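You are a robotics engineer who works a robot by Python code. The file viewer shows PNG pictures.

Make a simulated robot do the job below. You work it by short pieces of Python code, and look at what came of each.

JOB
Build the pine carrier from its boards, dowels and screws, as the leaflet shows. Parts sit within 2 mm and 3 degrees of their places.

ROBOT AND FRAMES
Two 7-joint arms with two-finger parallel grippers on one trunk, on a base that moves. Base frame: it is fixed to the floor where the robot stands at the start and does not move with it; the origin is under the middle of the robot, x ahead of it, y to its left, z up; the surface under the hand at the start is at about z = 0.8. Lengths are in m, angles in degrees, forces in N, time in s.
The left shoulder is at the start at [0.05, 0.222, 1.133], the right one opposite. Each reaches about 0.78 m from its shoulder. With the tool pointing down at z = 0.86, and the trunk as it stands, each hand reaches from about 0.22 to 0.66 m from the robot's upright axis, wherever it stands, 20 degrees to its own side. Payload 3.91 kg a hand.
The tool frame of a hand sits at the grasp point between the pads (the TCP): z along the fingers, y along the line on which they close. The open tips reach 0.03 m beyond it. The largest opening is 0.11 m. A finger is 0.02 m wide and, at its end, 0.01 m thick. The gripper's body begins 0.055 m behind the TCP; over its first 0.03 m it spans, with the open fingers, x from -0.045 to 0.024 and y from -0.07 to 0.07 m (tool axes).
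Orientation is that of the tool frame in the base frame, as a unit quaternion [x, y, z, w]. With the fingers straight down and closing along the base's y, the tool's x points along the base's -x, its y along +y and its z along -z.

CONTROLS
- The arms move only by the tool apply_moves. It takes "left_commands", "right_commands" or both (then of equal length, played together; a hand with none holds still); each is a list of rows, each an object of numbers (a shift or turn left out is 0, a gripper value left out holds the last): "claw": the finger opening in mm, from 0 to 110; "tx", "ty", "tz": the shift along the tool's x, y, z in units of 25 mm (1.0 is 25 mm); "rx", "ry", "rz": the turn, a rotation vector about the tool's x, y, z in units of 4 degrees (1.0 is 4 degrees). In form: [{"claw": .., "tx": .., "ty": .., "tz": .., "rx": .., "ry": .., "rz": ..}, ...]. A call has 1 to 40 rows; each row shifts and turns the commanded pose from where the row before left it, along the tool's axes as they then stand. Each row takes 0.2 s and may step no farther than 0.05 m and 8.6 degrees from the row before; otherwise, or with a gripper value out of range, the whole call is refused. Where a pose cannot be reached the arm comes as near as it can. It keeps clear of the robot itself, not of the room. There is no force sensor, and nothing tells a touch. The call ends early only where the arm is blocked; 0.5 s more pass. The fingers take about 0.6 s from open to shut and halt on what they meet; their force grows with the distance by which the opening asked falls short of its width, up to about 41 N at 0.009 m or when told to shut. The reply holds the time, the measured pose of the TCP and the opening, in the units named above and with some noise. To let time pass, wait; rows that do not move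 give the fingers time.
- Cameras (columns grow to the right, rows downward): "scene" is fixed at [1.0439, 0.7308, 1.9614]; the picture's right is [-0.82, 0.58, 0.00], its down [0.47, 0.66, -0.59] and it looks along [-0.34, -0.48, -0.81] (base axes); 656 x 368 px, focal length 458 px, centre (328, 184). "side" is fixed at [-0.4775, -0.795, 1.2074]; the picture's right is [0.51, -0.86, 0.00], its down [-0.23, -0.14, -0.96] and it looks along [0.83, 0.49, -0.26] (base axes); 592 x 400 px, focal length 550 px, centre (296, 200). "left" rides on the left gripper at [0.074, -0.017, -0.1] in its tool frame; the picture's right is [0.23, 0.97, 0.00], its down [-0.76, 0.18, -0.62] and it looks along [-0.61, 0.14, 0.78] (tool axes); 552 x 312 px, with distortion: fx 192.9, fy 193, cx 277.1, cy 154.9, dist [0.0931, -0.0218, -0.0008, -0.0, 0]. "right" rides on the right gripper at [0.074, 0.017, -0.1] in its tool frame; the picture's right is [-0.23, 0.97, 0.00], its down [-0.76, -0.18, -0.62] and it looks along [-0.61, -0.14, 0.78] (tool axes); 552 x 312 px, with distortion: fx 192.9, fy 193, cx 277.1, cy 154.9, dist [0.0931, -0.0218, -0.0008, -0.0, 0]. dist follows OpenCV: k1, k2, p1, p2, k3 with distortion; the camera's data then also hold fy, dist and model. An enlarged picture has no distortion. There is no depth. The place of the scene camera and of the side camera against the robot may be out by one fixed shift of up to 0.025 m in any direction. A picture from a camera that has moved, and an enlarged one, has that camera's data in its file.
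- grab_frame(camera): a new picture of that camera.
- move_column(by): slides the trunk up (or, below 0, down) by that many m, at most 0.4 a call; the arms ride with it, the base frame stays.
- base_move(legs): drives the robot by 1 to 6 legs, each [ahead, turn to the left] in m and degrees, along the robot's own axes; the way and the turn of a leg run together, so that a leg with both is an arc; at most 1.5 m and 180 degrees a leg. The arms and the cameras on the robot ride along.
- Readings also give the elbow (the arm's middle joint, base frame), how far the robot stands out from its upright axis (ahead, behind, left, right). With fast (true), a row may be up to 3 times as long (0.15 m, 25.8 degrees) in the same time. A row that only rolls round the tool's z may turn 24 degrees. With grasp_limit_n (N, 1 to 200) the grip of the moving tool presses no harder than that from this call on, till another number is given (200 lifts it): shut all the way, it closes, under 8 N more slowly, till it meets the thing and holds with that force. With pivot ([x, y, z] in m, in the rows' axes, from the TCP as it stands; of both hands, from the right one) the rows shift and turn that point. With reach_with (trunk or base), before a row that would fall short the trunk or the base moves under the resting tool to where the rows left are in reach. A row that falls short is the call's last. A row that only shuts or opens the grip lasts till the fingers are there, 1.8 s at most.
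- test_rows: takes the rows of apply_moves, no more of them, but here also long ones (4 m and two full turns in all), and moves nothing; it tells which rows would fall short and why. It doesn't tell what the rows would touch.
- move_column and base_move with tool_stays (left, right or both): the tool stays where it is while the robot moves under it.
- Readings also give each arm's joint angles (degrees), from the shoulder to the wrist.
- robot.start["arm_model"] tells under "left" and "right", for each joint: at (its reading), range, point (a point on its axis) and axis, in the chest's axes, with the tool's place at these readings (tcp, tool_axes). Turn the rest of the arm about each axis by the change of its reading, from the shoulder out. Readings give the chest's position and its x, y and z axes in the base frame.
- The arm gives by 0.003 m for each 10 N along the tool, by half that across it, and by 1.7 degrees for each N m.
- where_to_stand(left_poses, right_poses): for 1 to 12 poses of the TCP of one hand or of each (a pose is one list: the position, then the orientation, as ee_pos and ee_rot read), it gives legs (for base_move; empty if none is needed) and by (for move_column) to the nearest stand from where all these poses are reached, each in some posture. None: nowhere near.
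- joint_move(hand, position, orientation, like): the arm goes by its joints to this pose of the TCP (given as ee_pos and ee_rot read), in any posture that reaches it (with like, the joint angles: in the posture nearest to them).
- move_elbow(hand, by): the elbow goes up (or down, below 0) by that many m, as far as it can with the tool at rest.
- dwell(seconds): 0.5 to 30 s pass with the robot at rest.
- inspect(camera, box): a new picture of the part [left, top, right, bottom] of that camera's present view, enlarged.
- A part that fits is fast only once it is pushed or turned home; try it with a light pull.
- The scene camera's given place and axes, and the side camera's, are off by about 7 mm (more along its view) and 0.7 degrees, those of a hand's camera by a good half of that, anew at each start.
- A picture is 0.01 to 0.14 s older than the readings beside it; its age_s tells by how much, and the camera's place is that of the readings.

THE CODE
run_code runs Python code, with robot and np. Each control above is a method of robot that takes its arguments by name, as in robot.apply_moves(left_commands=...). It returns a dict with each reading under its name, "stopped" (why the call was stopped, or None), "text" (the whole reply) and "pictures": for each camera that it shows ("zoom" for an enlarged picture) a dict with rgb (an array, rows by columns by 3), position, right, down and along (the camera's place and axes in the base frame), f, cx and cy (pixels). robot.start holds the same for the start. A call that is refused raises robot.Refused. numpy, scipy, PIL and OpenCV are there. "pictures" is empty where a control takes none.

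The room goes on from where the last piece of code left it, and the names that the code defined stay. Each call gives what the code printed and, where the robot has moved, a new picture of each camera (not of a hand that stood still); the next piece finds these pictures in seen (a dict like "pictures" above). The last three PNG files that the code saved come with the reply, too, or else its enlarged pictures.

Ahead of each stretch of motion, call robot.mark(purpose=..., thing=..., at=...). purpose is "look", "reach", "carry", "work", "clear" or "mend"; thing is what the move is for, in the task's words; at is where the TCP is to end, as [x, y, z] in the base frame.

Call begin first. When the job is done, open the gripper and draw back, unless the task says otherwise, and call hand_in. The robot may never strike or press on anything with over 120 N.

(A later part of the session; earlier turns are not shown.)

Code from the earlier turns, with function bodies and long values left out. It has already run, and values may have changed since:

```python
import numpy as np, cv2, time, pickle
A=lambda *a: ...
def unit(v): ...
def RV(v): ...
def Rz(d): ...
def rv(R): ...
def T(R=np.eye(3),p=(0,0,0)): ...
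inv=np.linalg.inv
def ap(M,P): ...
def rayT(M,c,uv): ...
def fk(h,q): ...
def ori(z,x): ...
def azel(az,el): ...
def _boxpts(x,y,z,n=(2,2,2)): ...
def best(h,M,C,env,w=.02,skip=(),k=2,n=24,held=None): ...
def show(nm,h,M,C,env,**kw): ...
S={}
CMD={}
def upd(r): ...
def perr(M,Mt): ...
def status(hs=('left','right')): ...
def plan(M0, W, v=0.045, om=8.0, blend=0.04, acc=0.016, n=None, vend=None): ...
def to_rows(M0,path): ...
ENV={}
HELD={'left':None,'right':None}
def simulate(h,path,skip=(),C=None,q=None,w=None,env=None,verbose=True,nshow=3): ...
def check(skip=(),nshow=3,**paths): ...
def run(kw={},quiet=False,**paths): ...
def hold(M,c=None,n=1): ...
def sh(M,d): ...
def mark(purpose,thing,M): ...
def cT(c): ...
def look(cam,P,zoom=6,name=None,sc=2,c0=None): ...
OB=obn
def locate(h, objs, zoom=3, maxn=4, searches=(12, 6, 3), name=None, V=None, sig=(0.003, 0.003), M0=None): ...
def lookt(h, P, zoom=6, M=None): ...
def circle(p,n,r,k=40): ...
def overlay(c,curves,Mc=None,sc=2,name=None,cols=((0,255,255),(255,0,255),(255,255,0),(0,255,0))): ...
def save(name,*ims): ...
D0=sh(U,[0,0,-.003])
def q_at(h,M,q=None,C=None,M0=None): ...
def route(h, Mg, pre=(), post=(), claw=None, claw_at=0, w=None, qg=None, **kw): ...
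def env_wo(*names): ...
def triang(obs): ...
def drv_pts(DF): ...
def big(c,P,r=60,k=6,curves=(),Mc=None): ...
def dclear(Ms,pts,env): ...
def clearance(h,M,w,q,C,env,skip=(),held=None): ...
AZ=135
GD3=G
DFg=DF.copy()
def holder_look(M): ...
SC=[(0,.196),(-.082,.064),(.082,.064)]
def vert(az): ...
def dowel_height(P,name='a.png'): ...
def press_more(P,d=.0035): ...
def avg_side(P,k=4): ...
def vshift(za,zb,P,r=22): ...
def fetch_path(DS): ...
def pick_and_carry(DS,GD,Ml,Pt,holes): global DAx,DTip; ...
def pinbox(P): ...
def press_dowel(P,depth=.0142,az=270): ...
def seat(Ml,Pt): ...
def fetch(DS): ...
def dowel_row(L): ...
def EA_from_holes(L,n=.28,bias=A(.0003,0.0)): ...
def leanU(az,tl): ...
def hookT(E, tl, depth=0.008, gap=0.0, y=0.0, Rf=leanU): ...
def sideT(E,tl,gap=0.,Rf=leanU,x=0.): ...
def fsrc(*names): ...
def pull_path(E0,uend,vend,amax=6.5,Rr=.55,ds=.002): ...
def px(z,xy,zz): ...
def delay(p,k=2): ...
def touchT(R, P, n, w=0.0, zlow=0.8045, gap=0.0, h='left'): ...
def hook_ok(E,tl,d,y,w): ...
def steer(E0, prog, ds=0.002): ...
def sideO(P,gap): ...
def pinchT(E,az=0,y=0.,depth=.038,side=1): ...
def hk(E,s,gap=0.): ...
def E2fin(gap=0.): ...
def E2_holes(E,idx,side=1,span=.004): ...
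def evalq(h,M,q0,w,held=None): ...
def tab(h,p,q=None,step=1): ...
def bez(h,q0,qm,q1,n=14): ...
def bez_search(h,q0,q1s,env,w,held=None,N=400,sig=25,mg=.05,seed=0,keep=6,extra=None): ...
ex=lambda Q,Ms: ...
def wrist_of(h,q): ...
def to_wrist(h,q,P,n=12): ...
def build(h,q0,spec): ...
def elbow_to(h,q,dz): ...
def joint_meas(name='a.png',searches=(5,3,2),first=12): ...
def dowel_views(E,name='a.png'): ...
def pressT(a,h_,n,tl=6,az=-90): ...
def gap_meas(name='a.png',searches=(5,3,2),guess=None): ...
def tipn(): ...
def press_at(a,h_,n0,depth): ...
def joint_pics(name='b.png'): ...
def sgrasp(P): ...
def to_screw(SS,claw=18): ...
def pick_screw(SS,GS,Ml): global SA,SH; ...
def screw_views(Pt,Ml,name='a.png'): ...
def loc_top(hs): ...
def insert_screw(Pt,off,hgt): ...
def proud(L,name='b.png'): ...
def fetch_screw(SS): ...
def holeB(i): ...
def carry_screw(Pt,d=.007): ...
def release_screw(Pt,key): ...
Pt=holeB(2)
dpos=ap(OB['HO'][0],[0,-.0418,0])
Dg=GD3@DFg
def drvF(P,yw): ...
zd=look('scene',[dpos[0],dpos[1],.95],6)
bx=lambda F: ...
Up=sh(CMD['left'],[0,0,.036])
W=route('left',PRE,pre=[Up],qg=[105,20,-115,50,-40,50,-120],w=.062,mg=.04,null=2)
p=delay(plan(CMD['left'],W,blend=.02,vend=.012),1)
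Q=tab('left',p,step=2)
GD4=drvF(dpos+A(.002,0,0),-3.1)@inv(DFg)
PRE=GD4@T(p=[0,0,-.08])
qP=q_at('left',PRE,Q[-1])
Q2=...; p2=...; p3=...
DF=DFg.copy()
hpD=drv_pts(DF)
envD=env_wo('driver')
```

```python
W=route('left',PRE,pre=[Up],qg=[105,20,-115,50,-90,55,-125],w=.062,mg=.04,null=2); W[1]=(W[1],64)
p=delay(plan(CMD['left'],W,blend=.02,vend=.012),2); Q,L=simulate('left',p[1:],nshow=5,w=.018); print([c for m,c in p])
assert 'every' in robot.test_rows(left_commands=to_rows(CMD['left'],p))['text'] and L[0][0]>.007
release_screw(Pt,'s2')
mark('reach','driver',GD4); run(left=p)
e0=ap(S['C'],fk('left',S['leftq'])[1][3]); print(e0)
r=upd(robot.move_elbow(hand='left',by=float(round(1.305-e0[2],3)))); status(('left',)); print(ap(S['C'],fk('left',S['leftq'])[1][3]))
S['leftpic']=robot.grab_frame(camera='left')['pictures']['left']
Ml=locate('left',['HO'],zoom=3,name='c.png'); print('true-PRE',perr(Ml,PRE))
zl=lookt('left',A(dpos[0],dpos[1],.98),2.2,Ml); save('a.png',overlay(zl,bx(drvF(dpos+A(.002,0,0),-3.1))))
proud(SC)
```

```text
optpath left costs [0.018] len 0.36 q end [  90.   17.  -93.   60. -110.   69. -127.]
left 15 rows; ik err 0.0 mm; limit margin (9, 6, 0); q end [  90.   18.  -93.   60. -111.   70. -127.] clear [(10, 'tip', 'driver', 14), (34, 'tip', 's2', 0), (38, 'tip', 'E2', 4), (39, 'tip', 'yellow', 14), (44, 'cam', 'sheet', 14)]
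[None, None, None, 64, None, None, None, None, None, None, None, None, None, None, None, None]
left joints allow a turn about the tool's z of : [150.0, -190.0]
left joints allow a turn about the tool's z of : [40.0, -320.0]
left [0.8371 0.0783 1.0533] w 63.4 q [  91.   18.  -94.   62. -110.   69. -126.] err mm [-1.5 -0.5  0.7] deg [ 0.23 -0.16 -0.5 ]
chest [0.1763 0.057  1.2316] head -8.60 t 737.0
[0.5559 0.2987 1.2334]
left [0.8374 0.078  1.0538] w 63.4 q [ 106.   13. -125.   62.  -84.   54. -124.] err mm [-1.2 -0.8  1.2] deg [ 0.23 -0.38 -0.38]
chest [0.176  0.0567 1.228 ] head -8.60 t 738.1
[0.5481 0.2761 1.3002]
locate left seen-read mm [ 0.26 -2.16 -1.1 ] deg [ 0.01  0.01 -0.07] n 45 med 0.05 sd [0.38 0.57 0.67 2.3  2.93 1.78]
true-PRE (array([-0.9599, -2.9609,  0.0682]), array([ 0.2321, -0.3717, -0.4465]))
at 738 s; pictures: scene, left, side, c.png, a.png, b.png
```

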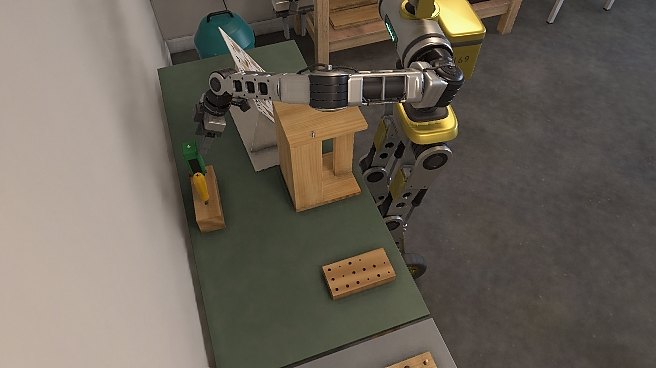

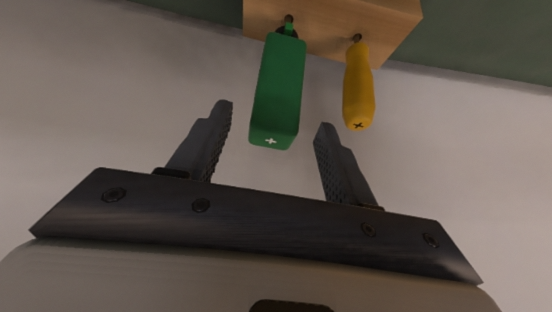

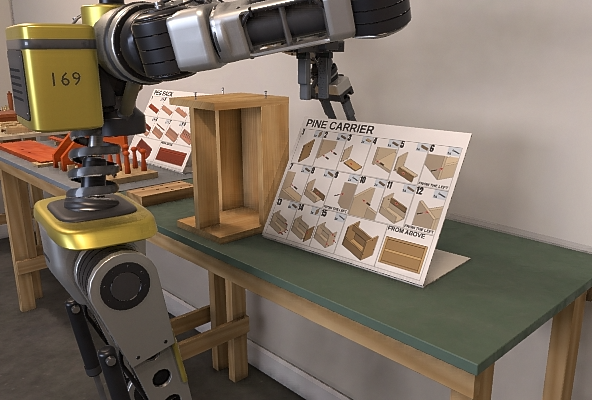

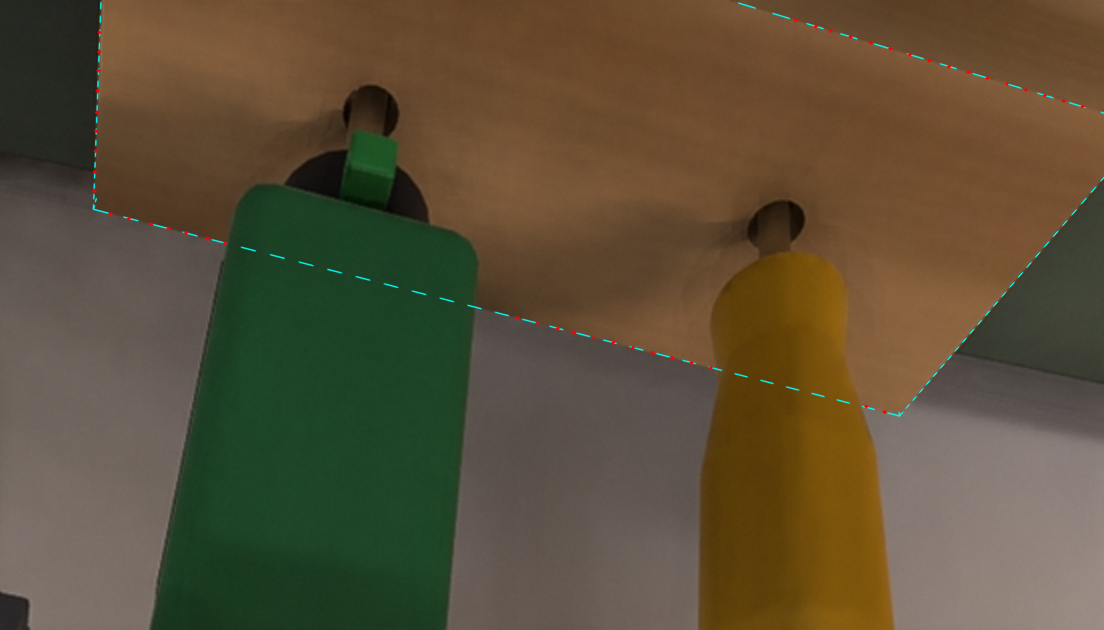

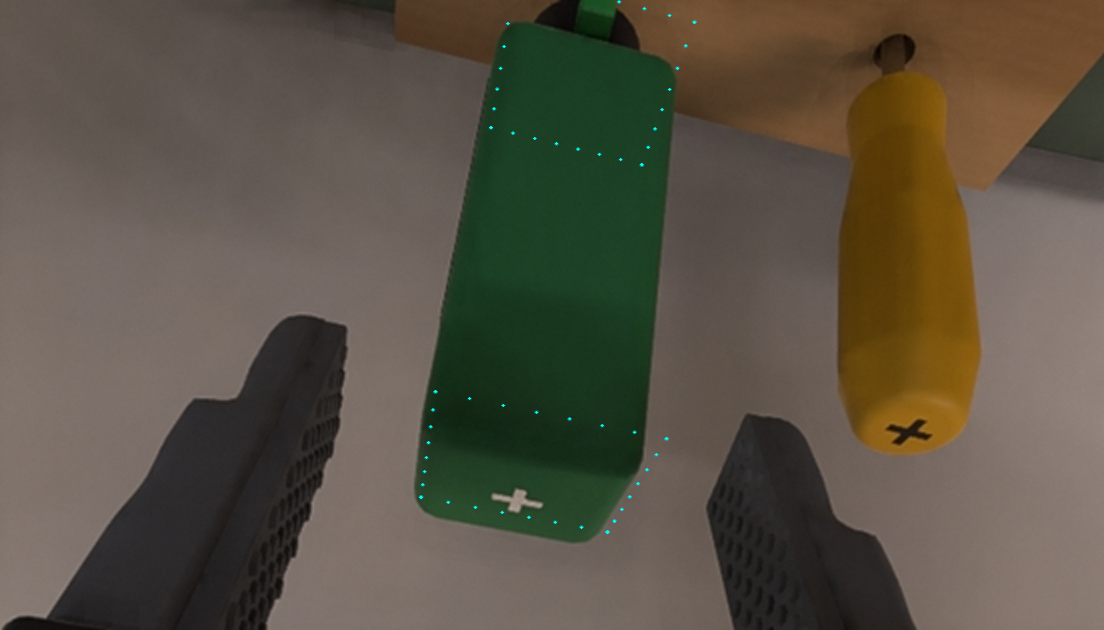

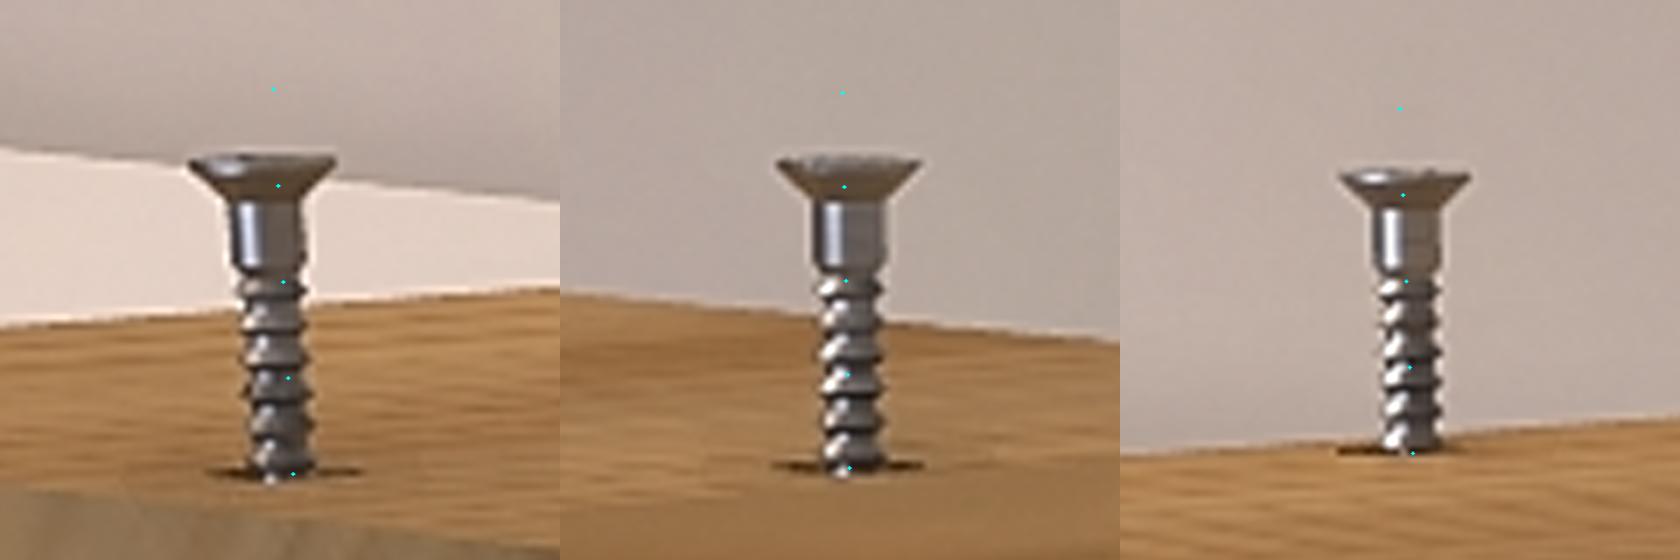

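```python
G=sh(GD4,[.0007,.0015,.0005]); p2=plan(CMD['left'],[G],v=.022,acc=.009,vend=.006); Q2,L=simulate('left',p2,nshow=4,skip=('driver',))
run(left=p2)
Ml=sh(S['left'],[.0003,-.002,-.001]); zl=lookt('left',A(dpos[0],dpos[1],.93),2,Ml); save('a.png',overlay(zl,[]))
print(clearance('left',Ml,.064,S['leftq'],S['C'],env_wo('driver'))[:4])
run(left=hold(G,0),kw=dict(grasp_limit_n=200)); GDread4=S['left'].copy(); GD4c=G.copy(); HO4=OB['HO'][0].copy()
```

```text
left 6 rows; ik err 0.0 mm; limit margin (22, 3, 0); q end [  92.    5. -123.   38.  -82.   50. -137.] clear [(17, 'finger', 'yellow', 5), (26, 'tip', 'yellow', 1), (35, 'cam', 'sheet', 1), (35, 'elbow', 's2', 5)]
left joints allow a turn about the tool's z of : [30.0, -310.0]
left [0.8744 0.0785 0.9829] w 63.4 q [  93.    6. -123.   40.  -83.   50. -136.] err mm [-2.5  0.2  0.4] deg [ 0.09 -0.17 -0.42]
chest [0.1761 0.0569 1.2281] head -8.60 t 739.8
[(0.0185, 'finger', 'yellow'), (0.0377, 'elbow', 's2'), (0.0394, 'fore', 'E2'), (0.0485, 'cam', 'sheet')]
left joints allow a turn about the tool's z of : [30.0, -310.0]
left [0.8746 0.0786 0.9829] w 41.8 q [  93.    6. -123.   40.  -83.   50. -136.] err mm [-2.3  0.4  0.4] deg [ 0.09 -0.17 -0.42]
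chest [0.1762 0.0568 1.2281] head -8.60 t 740.7
at 741 s; pictures: scene, left, side, a.png
```

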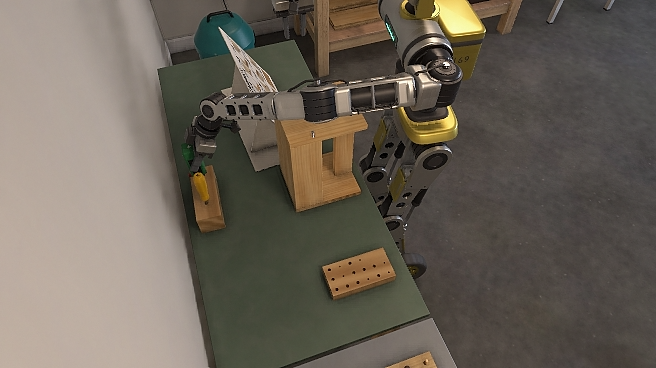

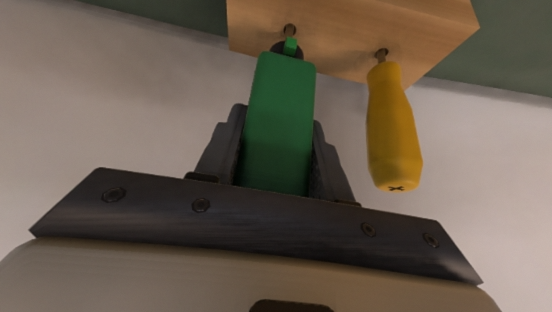

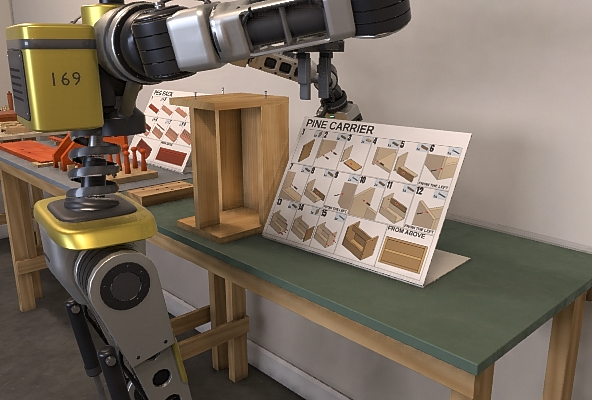

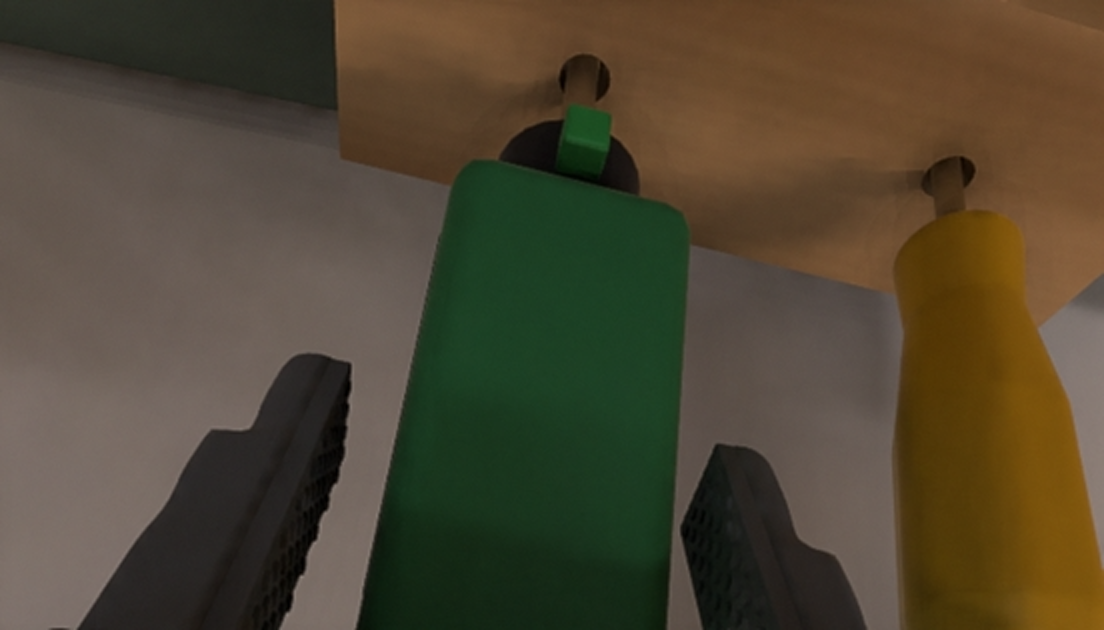

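```python
ENV.pop('driver',None)
M1=sh(G,[0,0,.003]); M2=sh(G,[.0005,.050,.003])
mark('mend','driver holder',M2); run(left=plan(G,[M1,M2],v=.007,acc=.002,blend=.002,vend=.002))
holder_look(sh(HO4,[0,.046,0])); ENV.pop('driver',None)
zl=lookt('left',ap(OB['HO'][0],[0,-.0418,.035]),4,sh(S['left'],[.0003,-.002,-.001])); save('b.png',overlay(zl,[]))
```

```text
left joints allow a turn about the tool's z of : [30.0, -310.0]
left [0.8765 0.1274 0.9849] w 41.8 q [  95.   14. -125.   48.  -83.   47. -136.] err mm [-0.8 -0.8 -0.6] deg [-0.39 -0.12 -0.42]
chest [0.1781 0.0593 1.2291] head -8.59 t 743.3
fit ['HO'] moved mm [2.28 1.29 0.  ] deg [ 0.   -0.   -0.94] n 69 sd [0.  0.1 0.  0.  0.  0.6]
   med px 0.27, share within 1 px 0.93
holder [0.8837 0.1656 0.8344] -4.06940602766555
at 743 s; pictures: scene, left, side, a.png, b.png
```

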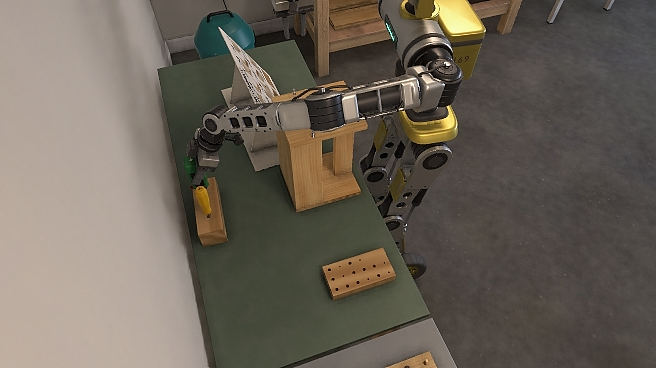

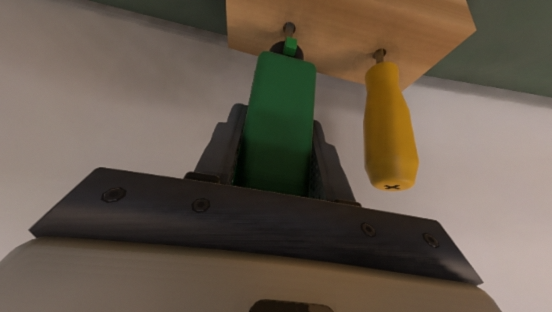

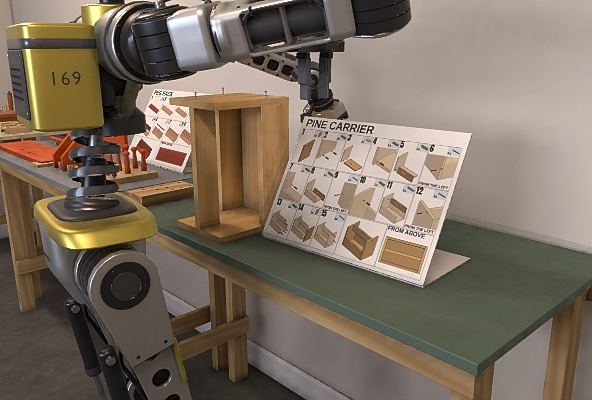

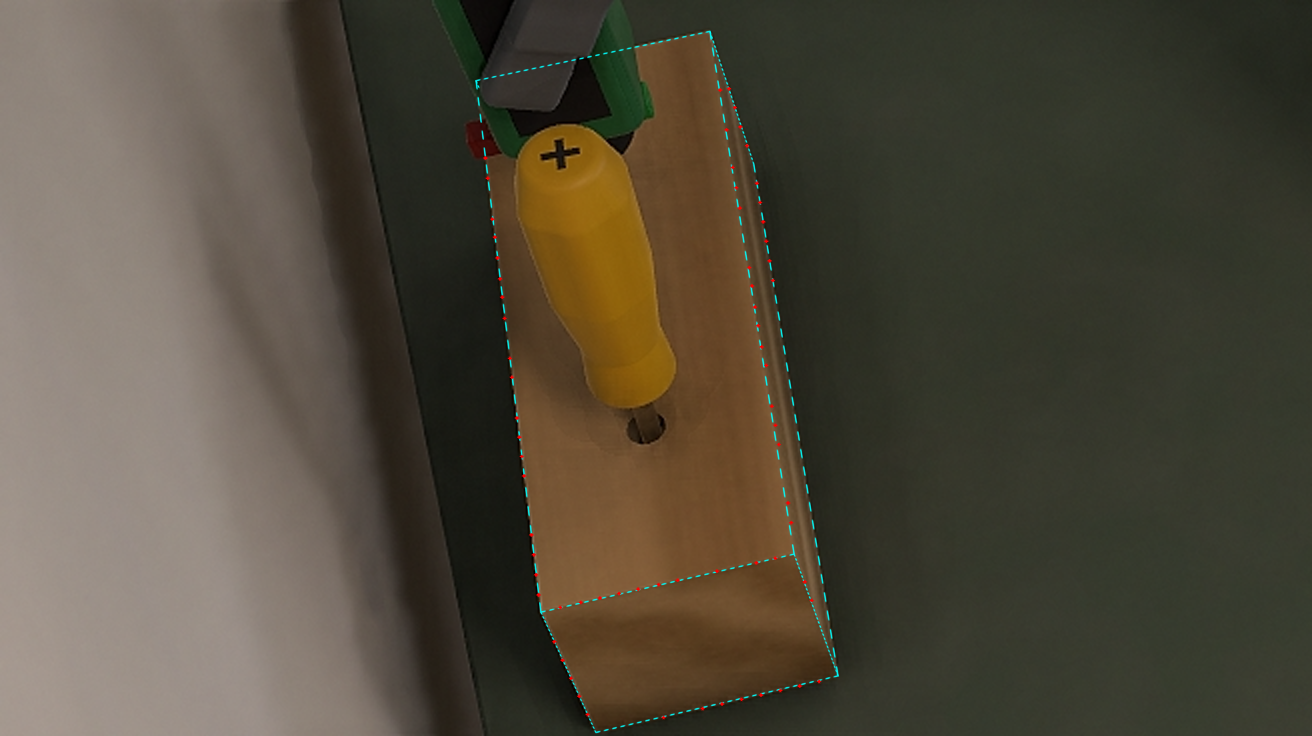

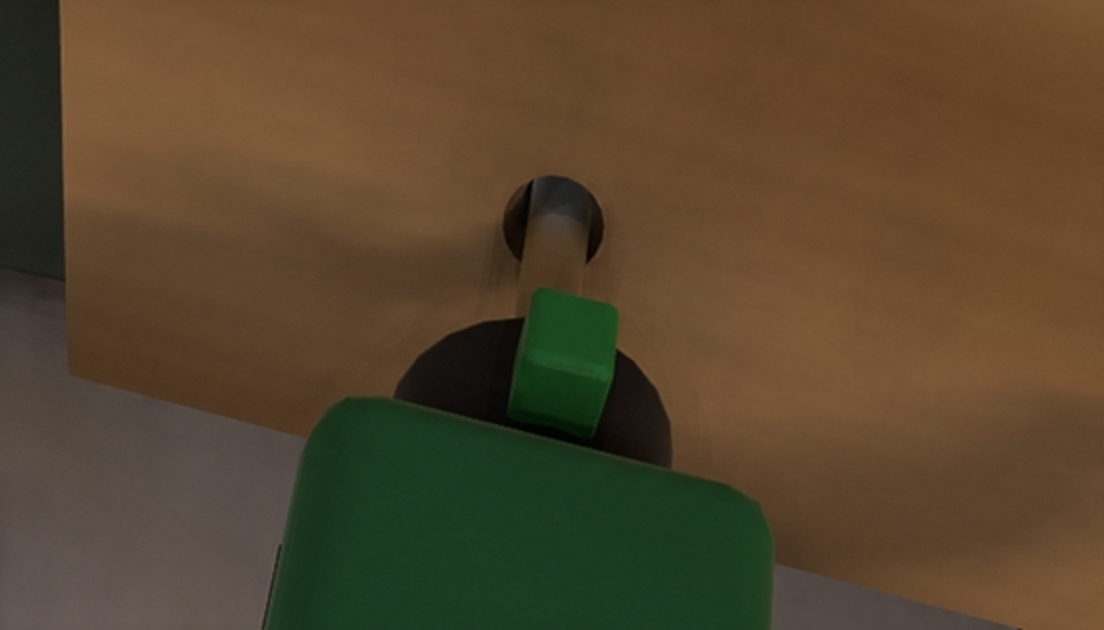

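```python
RETc=M2.copy(); RETr=S['left'].copy(); HO5=OB['HO'][0].copy()
DF=DFg.copy(); hpD=drv_pts(DF); HELD['left']=hpD
def dvT(P,d,az): return T(ori([0,0,-1],azel(az,0)),A(P)+[0,0,d])@inv(DF)
HEAD=[holeB(i)+[0,0,.0163] for i in range(3)]
LIFT=sh(RETc,[0,0,.082]); Mh=dvT(HEAD[1],.018,140)
envD=dict(ENV)
W=route('left',Mh,pre=[LIFT],qg=[130,35,-88,106,-67,85,-135],w=.042,held=hpD[::2],mg=.035,null=2)
pa=plan(CMD['left'],[sh(RETc,[0,0,.07])],v=.025,acc=.008,vend=.025)
p=pa+plan(pa[-1][0],W,blend=.02,acc=.025,vend=.007,v=.04); check(left=p,nshow=7,skip=(('held','holder'),('held','bench'))); Q=tab('left',p,step=2)
print([dclear([m],hpD,{k:ENV[k] for k in ('holder','yellow')})[0] for m,c in p[3:8]])
```

```text
optpath left costs [0.015] len 0.43 q end [ 144.   35. -100.  106.  -60.   77. -139.]
left 18 rows; ik err 0.0 mm; limit margin (22, 3, 0); q end [ 144.   35. -100.  106.  -60.   77. -139.] clear [(14, 'held', 's1', 17), (25, 'finger', 'yellow', 0), (32, 'tip', 'yellow', 2), (35, 'held', 'E2', 17), (36, 'held', 'sheet', 11), (43, 'held', 'S1', 12), (47, 'held', 'yellow', 4)]
arm gap (0.087, 'tip', 'cam', 17)
test_rows: every row is in reach 
[0.877 0.128 0.993] [ 0.47 -0.03 -0.88] [  96.   14. -125.   49.  -82.   48. -136.] 
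[0.877 0.128 1.032] [ 0.47 -0.03 -0.88] [ 101.   15. -124.   51.  -81.   52. -137.] 
[0.869 0.124 1.077] [ 0.46 -0.04 -0.89] [ 106.   16. -122.   54.  -79.   56. -138.] 
[0.823 0.103 1.136] [ 0.42 -0.11 -0.9 ] [ 114.   21. -119.   67.  -76.   61. -139.] 
[0.773 0.084 1.192] [ 0.4  -0.19 -0.9 ] [ 122.   25. -115.   78.  -73.   64. -139.] 
[0.72  0.068 1.246] [ 0.4  -0.27 -0.88] [ 129.   29. -111.   87.  -70.   66. -139.] 
[0.661 0.056 1.295] [ 0.39 -0.35 -0.85] [ 135.   32. -106.   95.  -66.   69. -138.] 
[0.607 0.059 1.324] [ 0.37 -0.34 -0.86] [ 141.   33. -102.  100.  -62.   74. -139.] 
[0.574 0.065 1.323] [ 0.36 -0.31 -0.88] [ 143.   34. -101.  105.  -60.   76. -140.] 
[(12, 'holder'), (33, 'holder'), (63, 'holder'), (95, 'holder'), (130, 'holder')]
at 743 s; pictures: scene, side
```

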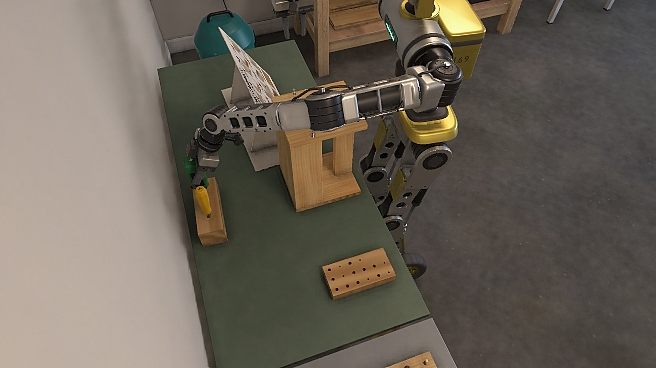

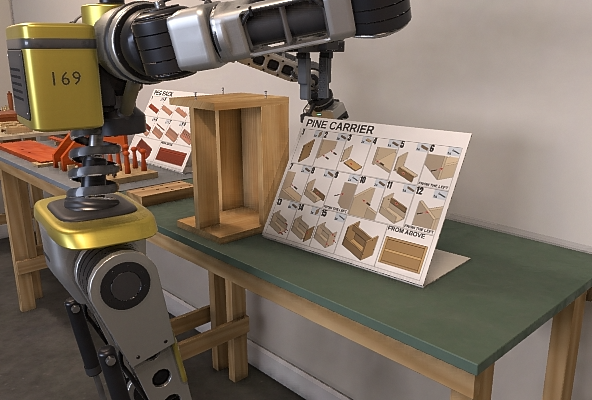

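```python
def mixR(A0,A1,f): return A0[:3,:3]@RV(rv(A0[:3,:3].T@A1[:3,:3])*f)
W=[sh(RETc,[0,0,.09]),T(mixR(RETc,Mh,.3),[.785,.125,1.21]),T(mixR(RETc,Mh,.7),[.675,.10,1.325]),sh(Mh,[.012,.006,.008]),Mh]
p=pa+plan(pa[-1][0],W,blend=.02,acc=.025,vend=.007,v=.04); check(left=p,nshow=7,skip=(('held','holder'),('held','bench')))
mark('carry','driver',Mh); run(left=p)
def bit_views(i,name='a.png'):
    H=HEAD[i]; D=S['left']@DF; cv=[circle(H,[0,0,1],.004,12),ap(D,[[0,0,-s] for s in (0,.01,.03,.05)])]; m=H+[0,0,.025]
    zc=look('scene',m,6); zs=avg_side(m,2); zl=lookt('left',H+[0,0,.01],6,sh(S['left'],[.0005,-.002,0]))
    i1,f1=big(zc,m,90,5,cv); i2,f2=big(zs,m,90,5,cv); save(name,np.hstack([i1,i2])); save('b.png',overlay(zl,cv,sc=1.5)); return (zc,f1),(zs,f2),zl
VV=bit_views(1)
```

```text
left 19 rows; ik err 0.0 mm; limit margin (22, 3, 0); q end [ 145.   34. -102.  106.  -59.   76. -140.] clear [(14, 'held', 's1', 18), (25, 'finger', 'yellow', 0), (32, 'tip', 'yellow', 2), (35, 'held', 'E2', 18), (43, 'held', 'yellow', 4), (51, 'held', 'S1', 18), (54, 'fore', 'E2', 0)]
arm gap (0.087, 'tip', 'cam', 18)
test_rows: every row is in reach 
left joints allow a turn about the tool's z of : [40.0, -330.0]
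left [0.5663 0.0668 1.3202] w 41.8 q [ 144.   35. -102.  107.  -60.   76. -140.] err mm [-1.7  0.4 -0.9] deg [-0.04  0.09 -0.14]
chest [0.1755 0.0564 1.229 ] head -8.60 t 747.6
at 748 s; pictures: scene, left, side, a.png, b.png
```

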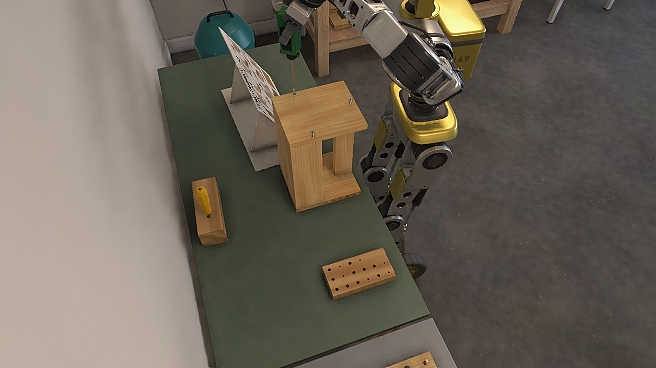

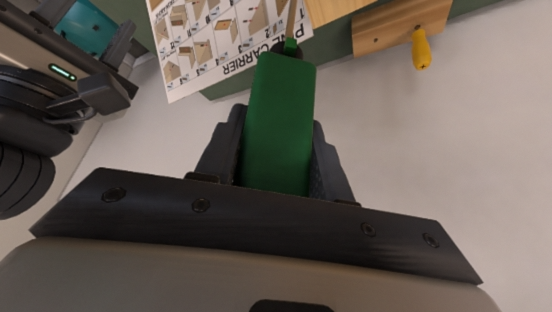

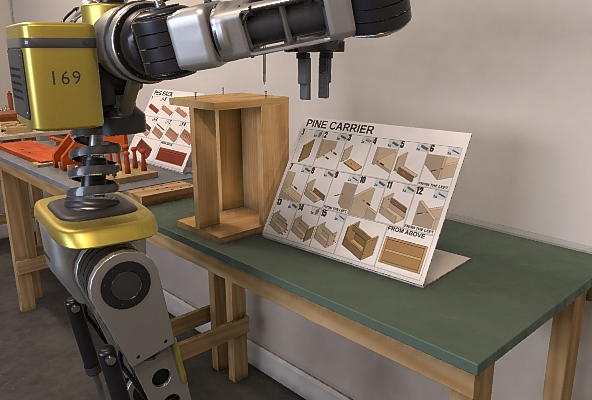

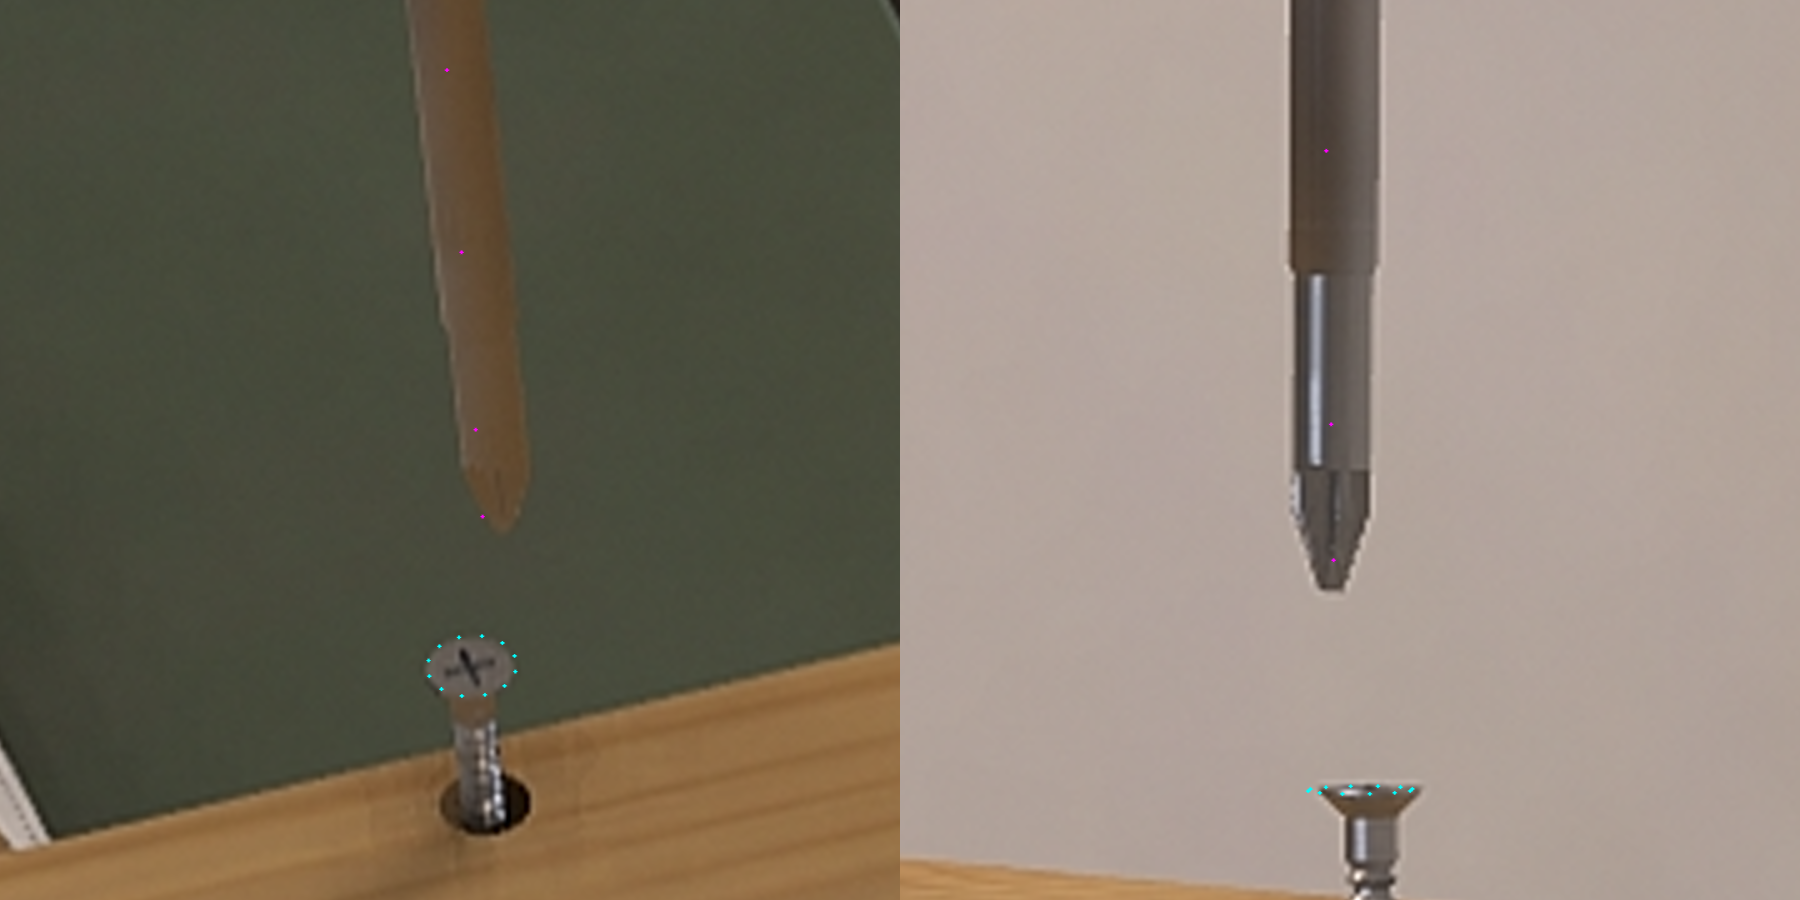

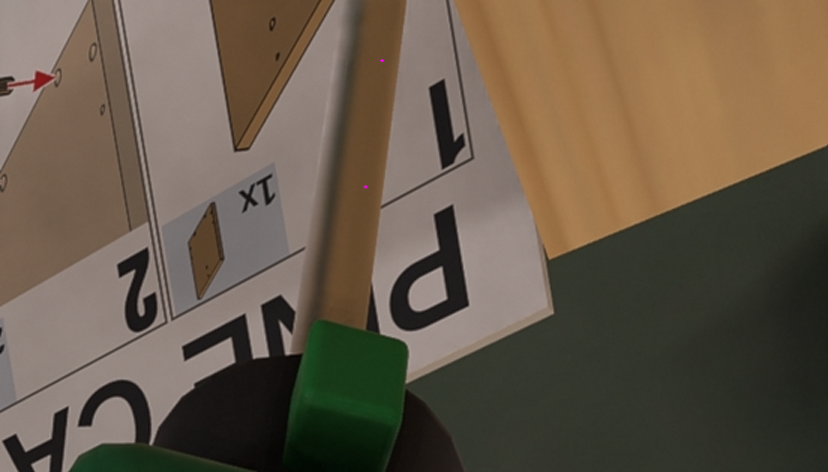

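```python
def tri2(VV,pc,ps):
    (zc,f1),(zs,f2)=VV[:2]; P,r=triang([(zc,f1(pc)),(zs,f2((ps[0]-900,ps[1])))]); return P,r
def plane_(c,u1,u2): d=rayT(cT(c),c,A([u1,u2])); return unit(np.cross(d[0],d[1]))
def axis2(VV,c1,c2,s1,s2):
    (zc,f1),(zs,f2)=VV[:2]; ax=unit(np.cross(plane_(zc,f1(c1),f1(c2)),plane_(zs,f2((s1[0]-900,s1[1])),f2((s2[0]-900,s2[1]))))); return ax*np.sign(-ax[2])
Ptip,r1=tri2(VV,(505,527),(1331,590)); Phd,r2=tri2(VV,(469,667),(1370,789)); print((Ptip-Phd)*1e3,r1,r2,(Phd-HEAD[1])*1e3)
ax=axis2(VV,(446.5,0),(496,450),(1335.5,0),(1332,460)); print(ax,'model',(CMD['left']@DF)[:3,2])
sax=axis2(VV,(469,667),(484,803),(1370,789),(1372.5,895)); print('screw axis',sax)
```

```text
[-4.24   -0.5477 14.858 ] [0.53, 0.53] [0.29, 0.29] [ 0.4171 -0.2922 -0.0929]
[-0.0229  0.0143 -0.9996] model [ 0. -0. -1.]
screw axis [-0.0343 -0.0489 -0.9982]
at 748 s; pictures: none, as the robot has not moved
```

```python
DF=inv(CMD['left'])@T(ori(ax,azel(140,0)),Ptip); hd=Phd.copy()
M3=dvT(hd,.0025,140); mark('work','screw',dvT(hd,-.019,140))
run(left=plan(CMD['left'],[M3],v=.006,acc=.004,vend=.002))
def bit_views(i,name='a.png',dz=.0):
    H=HEAD[i]; m=H+[0,0,.002+dz]; cv=[holeB(i)+np.outer([0,.005,.01,.015,.02,.03],[0,0,1])]
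    zc=look('scene',m,6); zs=avg_side(m,2)
    i1,f1=big(zc,m,56,8,cv); i2,f2=big(zs,m,56,8,cv); save(name,np.hstack([np.pad(i1,((0,0),(0,4),(0,0))),i2])); return (zc,f1),(zs,f2)
VV=bit_views(1)
```

```text
left joints allow a turn about the tool's z of : [40.0, -320.0]
left [0.564  0.0706 1.3065] w 41.8 q [ 144.   37. -102.  111.  -62.   74. -138.] err mm [-4.2  1.1 -2.1] deg [ 0.37  0.18 -0.03]
chest [0.1754 0.0566 1.229 ] head -8.60 t 748.8
at 749 s; pictures: scene, left, side, a.png
```

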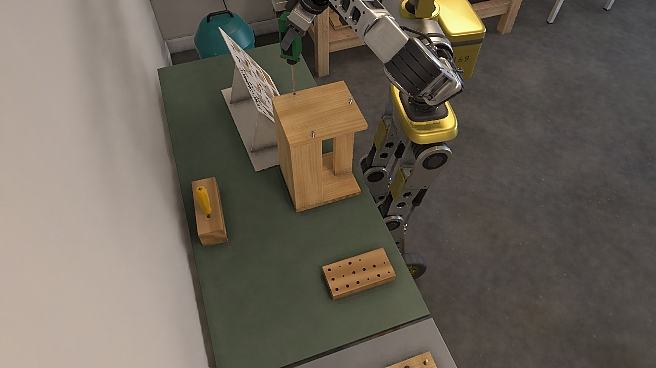

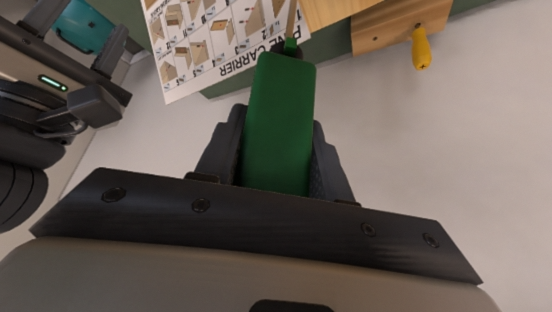

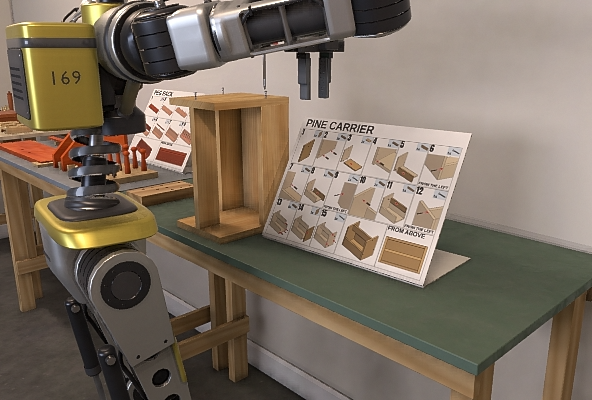

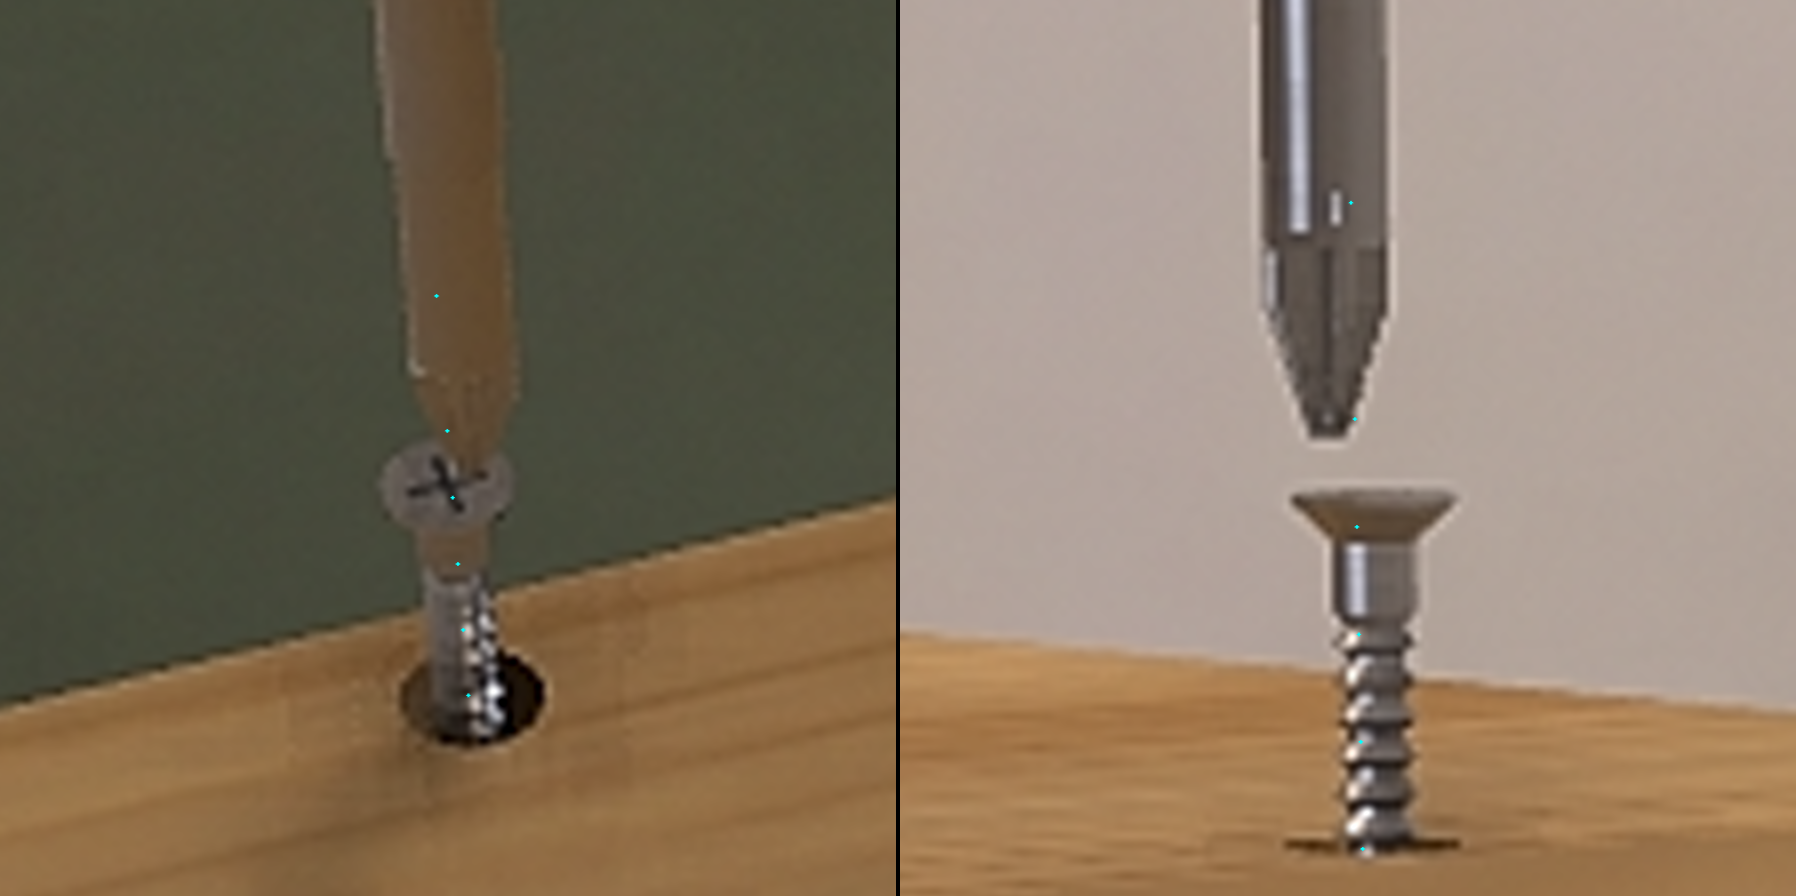

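```python
Ptip,r1=tri2(VV,(477,462),(1328,436)); Phd,r2=tri2(VV,(447,485),(1374,496)); e=Ptip-Phd; print(e*1e3,r1,r2)
run(left=plan(CMD['left'],[sh(CMD['left'],[-e[0]*.9,-e[1]*.9,-.0005])],v=.002,acc=.001))
VV=bit_views(1)
```

```text
[-1.4029  1.6787  2.7542] [0.43, 0.43] [0.39, 0.39]
left joints allow a turn about the tool's z of : [40.0, -330.0]
left [0.5673 0.0691 1.3085] w 41.8 q [ 144.   36. -102.  110.  -62.   74. -138.] err mm [-2.1  1.1  0.4] deg [ 0.37  0.18 -0.03]
chest [0.1754 0.0567 1.229 ] head -8.60 t 749.7
at 750 s; pictures: scene, side, a.png
```

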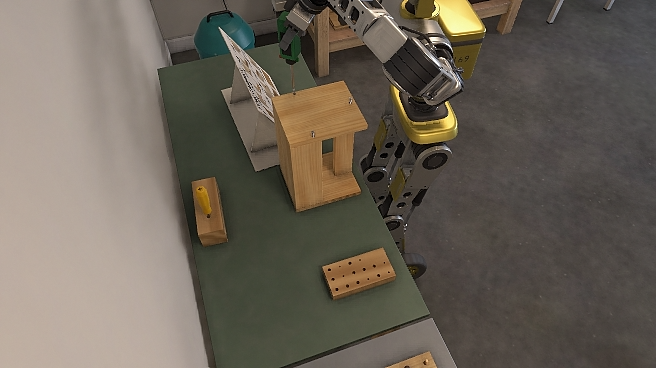

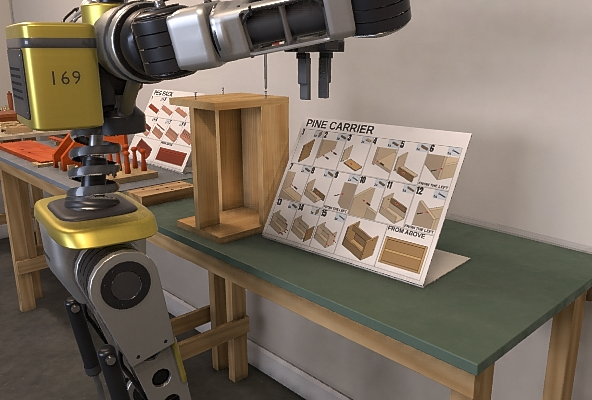

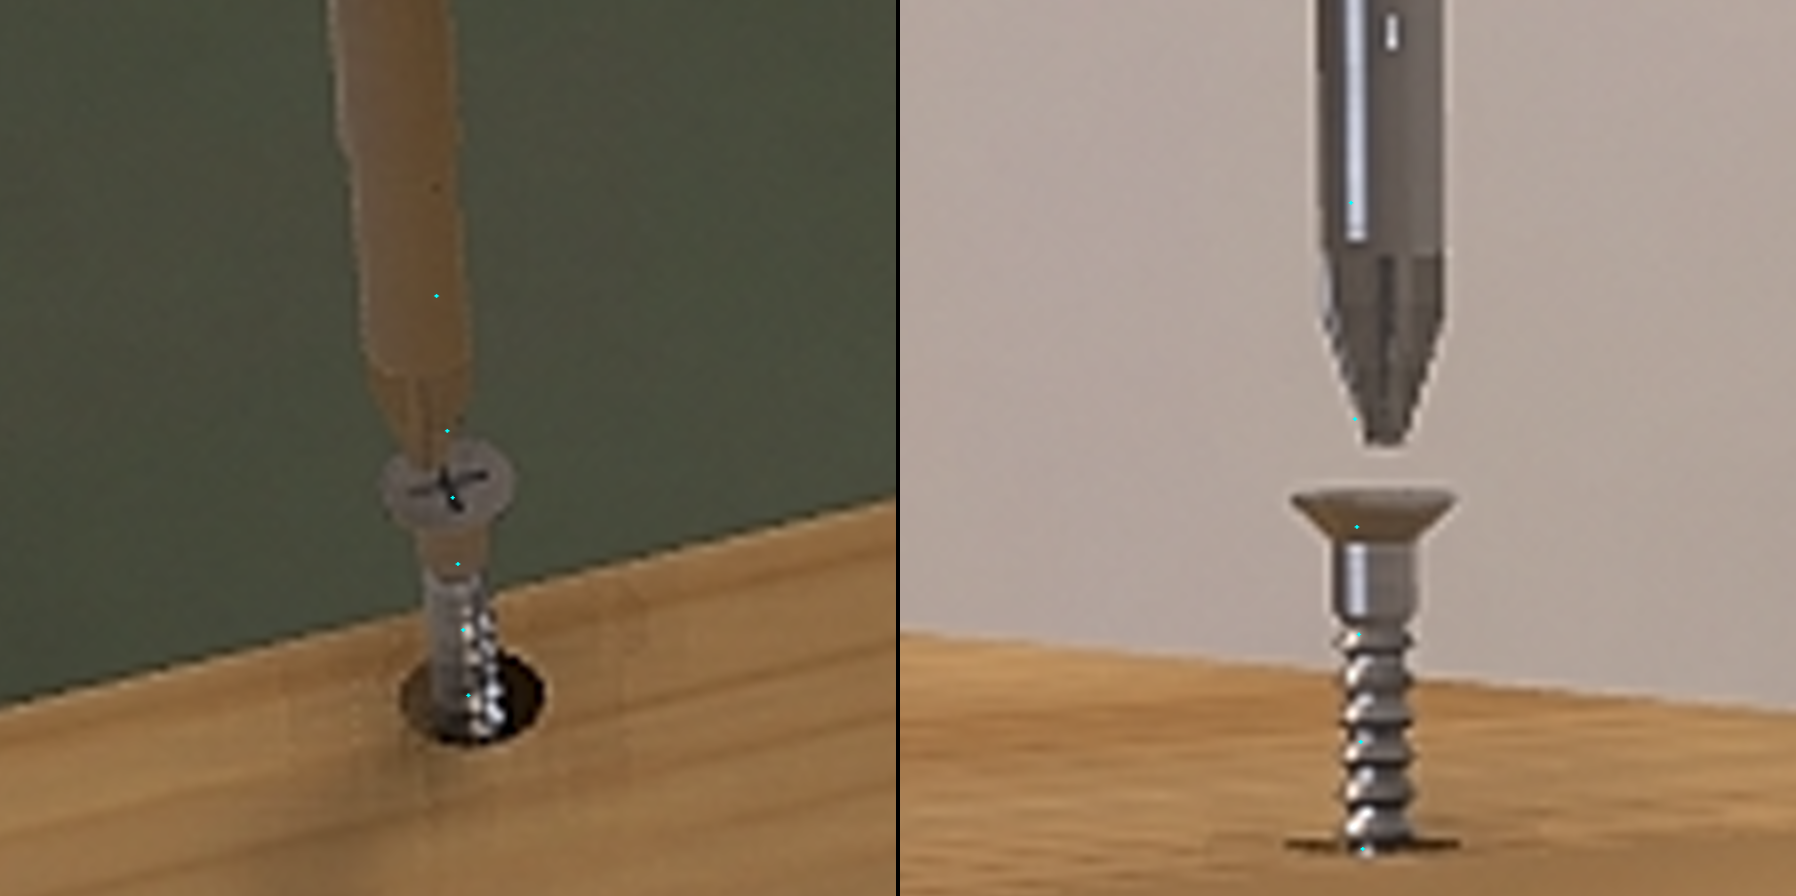

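```python
Ptip,r1=tri2(VV,(429,461),(1386,444)); e=Ptip-Phd; print(e*1e3,r1)
def start_drive(e,az,k=.6):
    global D0,AZ,Z0
    D0=sh(CMD['left'],[-e[0]*k,-e[1]*k,-e[2]]); AZ=az; Z0=S['left'][2,3]-e[2]
def Dd(d): return sh(D0,A(0,0,-d)-azel(AZ,0)*np.interp(d,[.003,.011,.027,.035],[0,.001,.001,.002]))
def feed(d0,d1,step=.0006,wait=1):
    n=max(1,int(round(abs(d1-d0)/step))); r=run(left=[(Dd(d),None) for d in np.linspace(d0,d1,n+1)[1:]]+hold(Dd(d1),None,wait)*(wait>0)); print('cmd %.1f, hand went %.1f mm'%(d1*1e3,(Z0-S['left'][2,3])*1e3)); return r
start_drive(e,140)
run(left=[(Dd(d),None) for d in (-.0015,-.0005,.0005,.0015,.003)],quiet=True)
feed(.003,.018)
VV=bit_views(1,dz=-.004)
```

```text
[1.0133 0.2686 2.3397] [0.4, 0.4]
left joints allow a turn about the tool's z of : [40.0, -330.0]
left joints allow a turn about the tool's z of : [40.0, -320.0]
left [0.5663 0.0682 1.2952] w 41.8 q [ 144.   37. -104.  112.  -64.   72. -136.] err mm [-3.3  1.   7.4] deg [ 0.11 -0.22  0.19]
chest [0.1755 0.0582 1.2309] head -8.59 t 756.2
cmd 18.0, hand went 11.0 mm
at 756 s; pictures: scene, left, side, a.png
```

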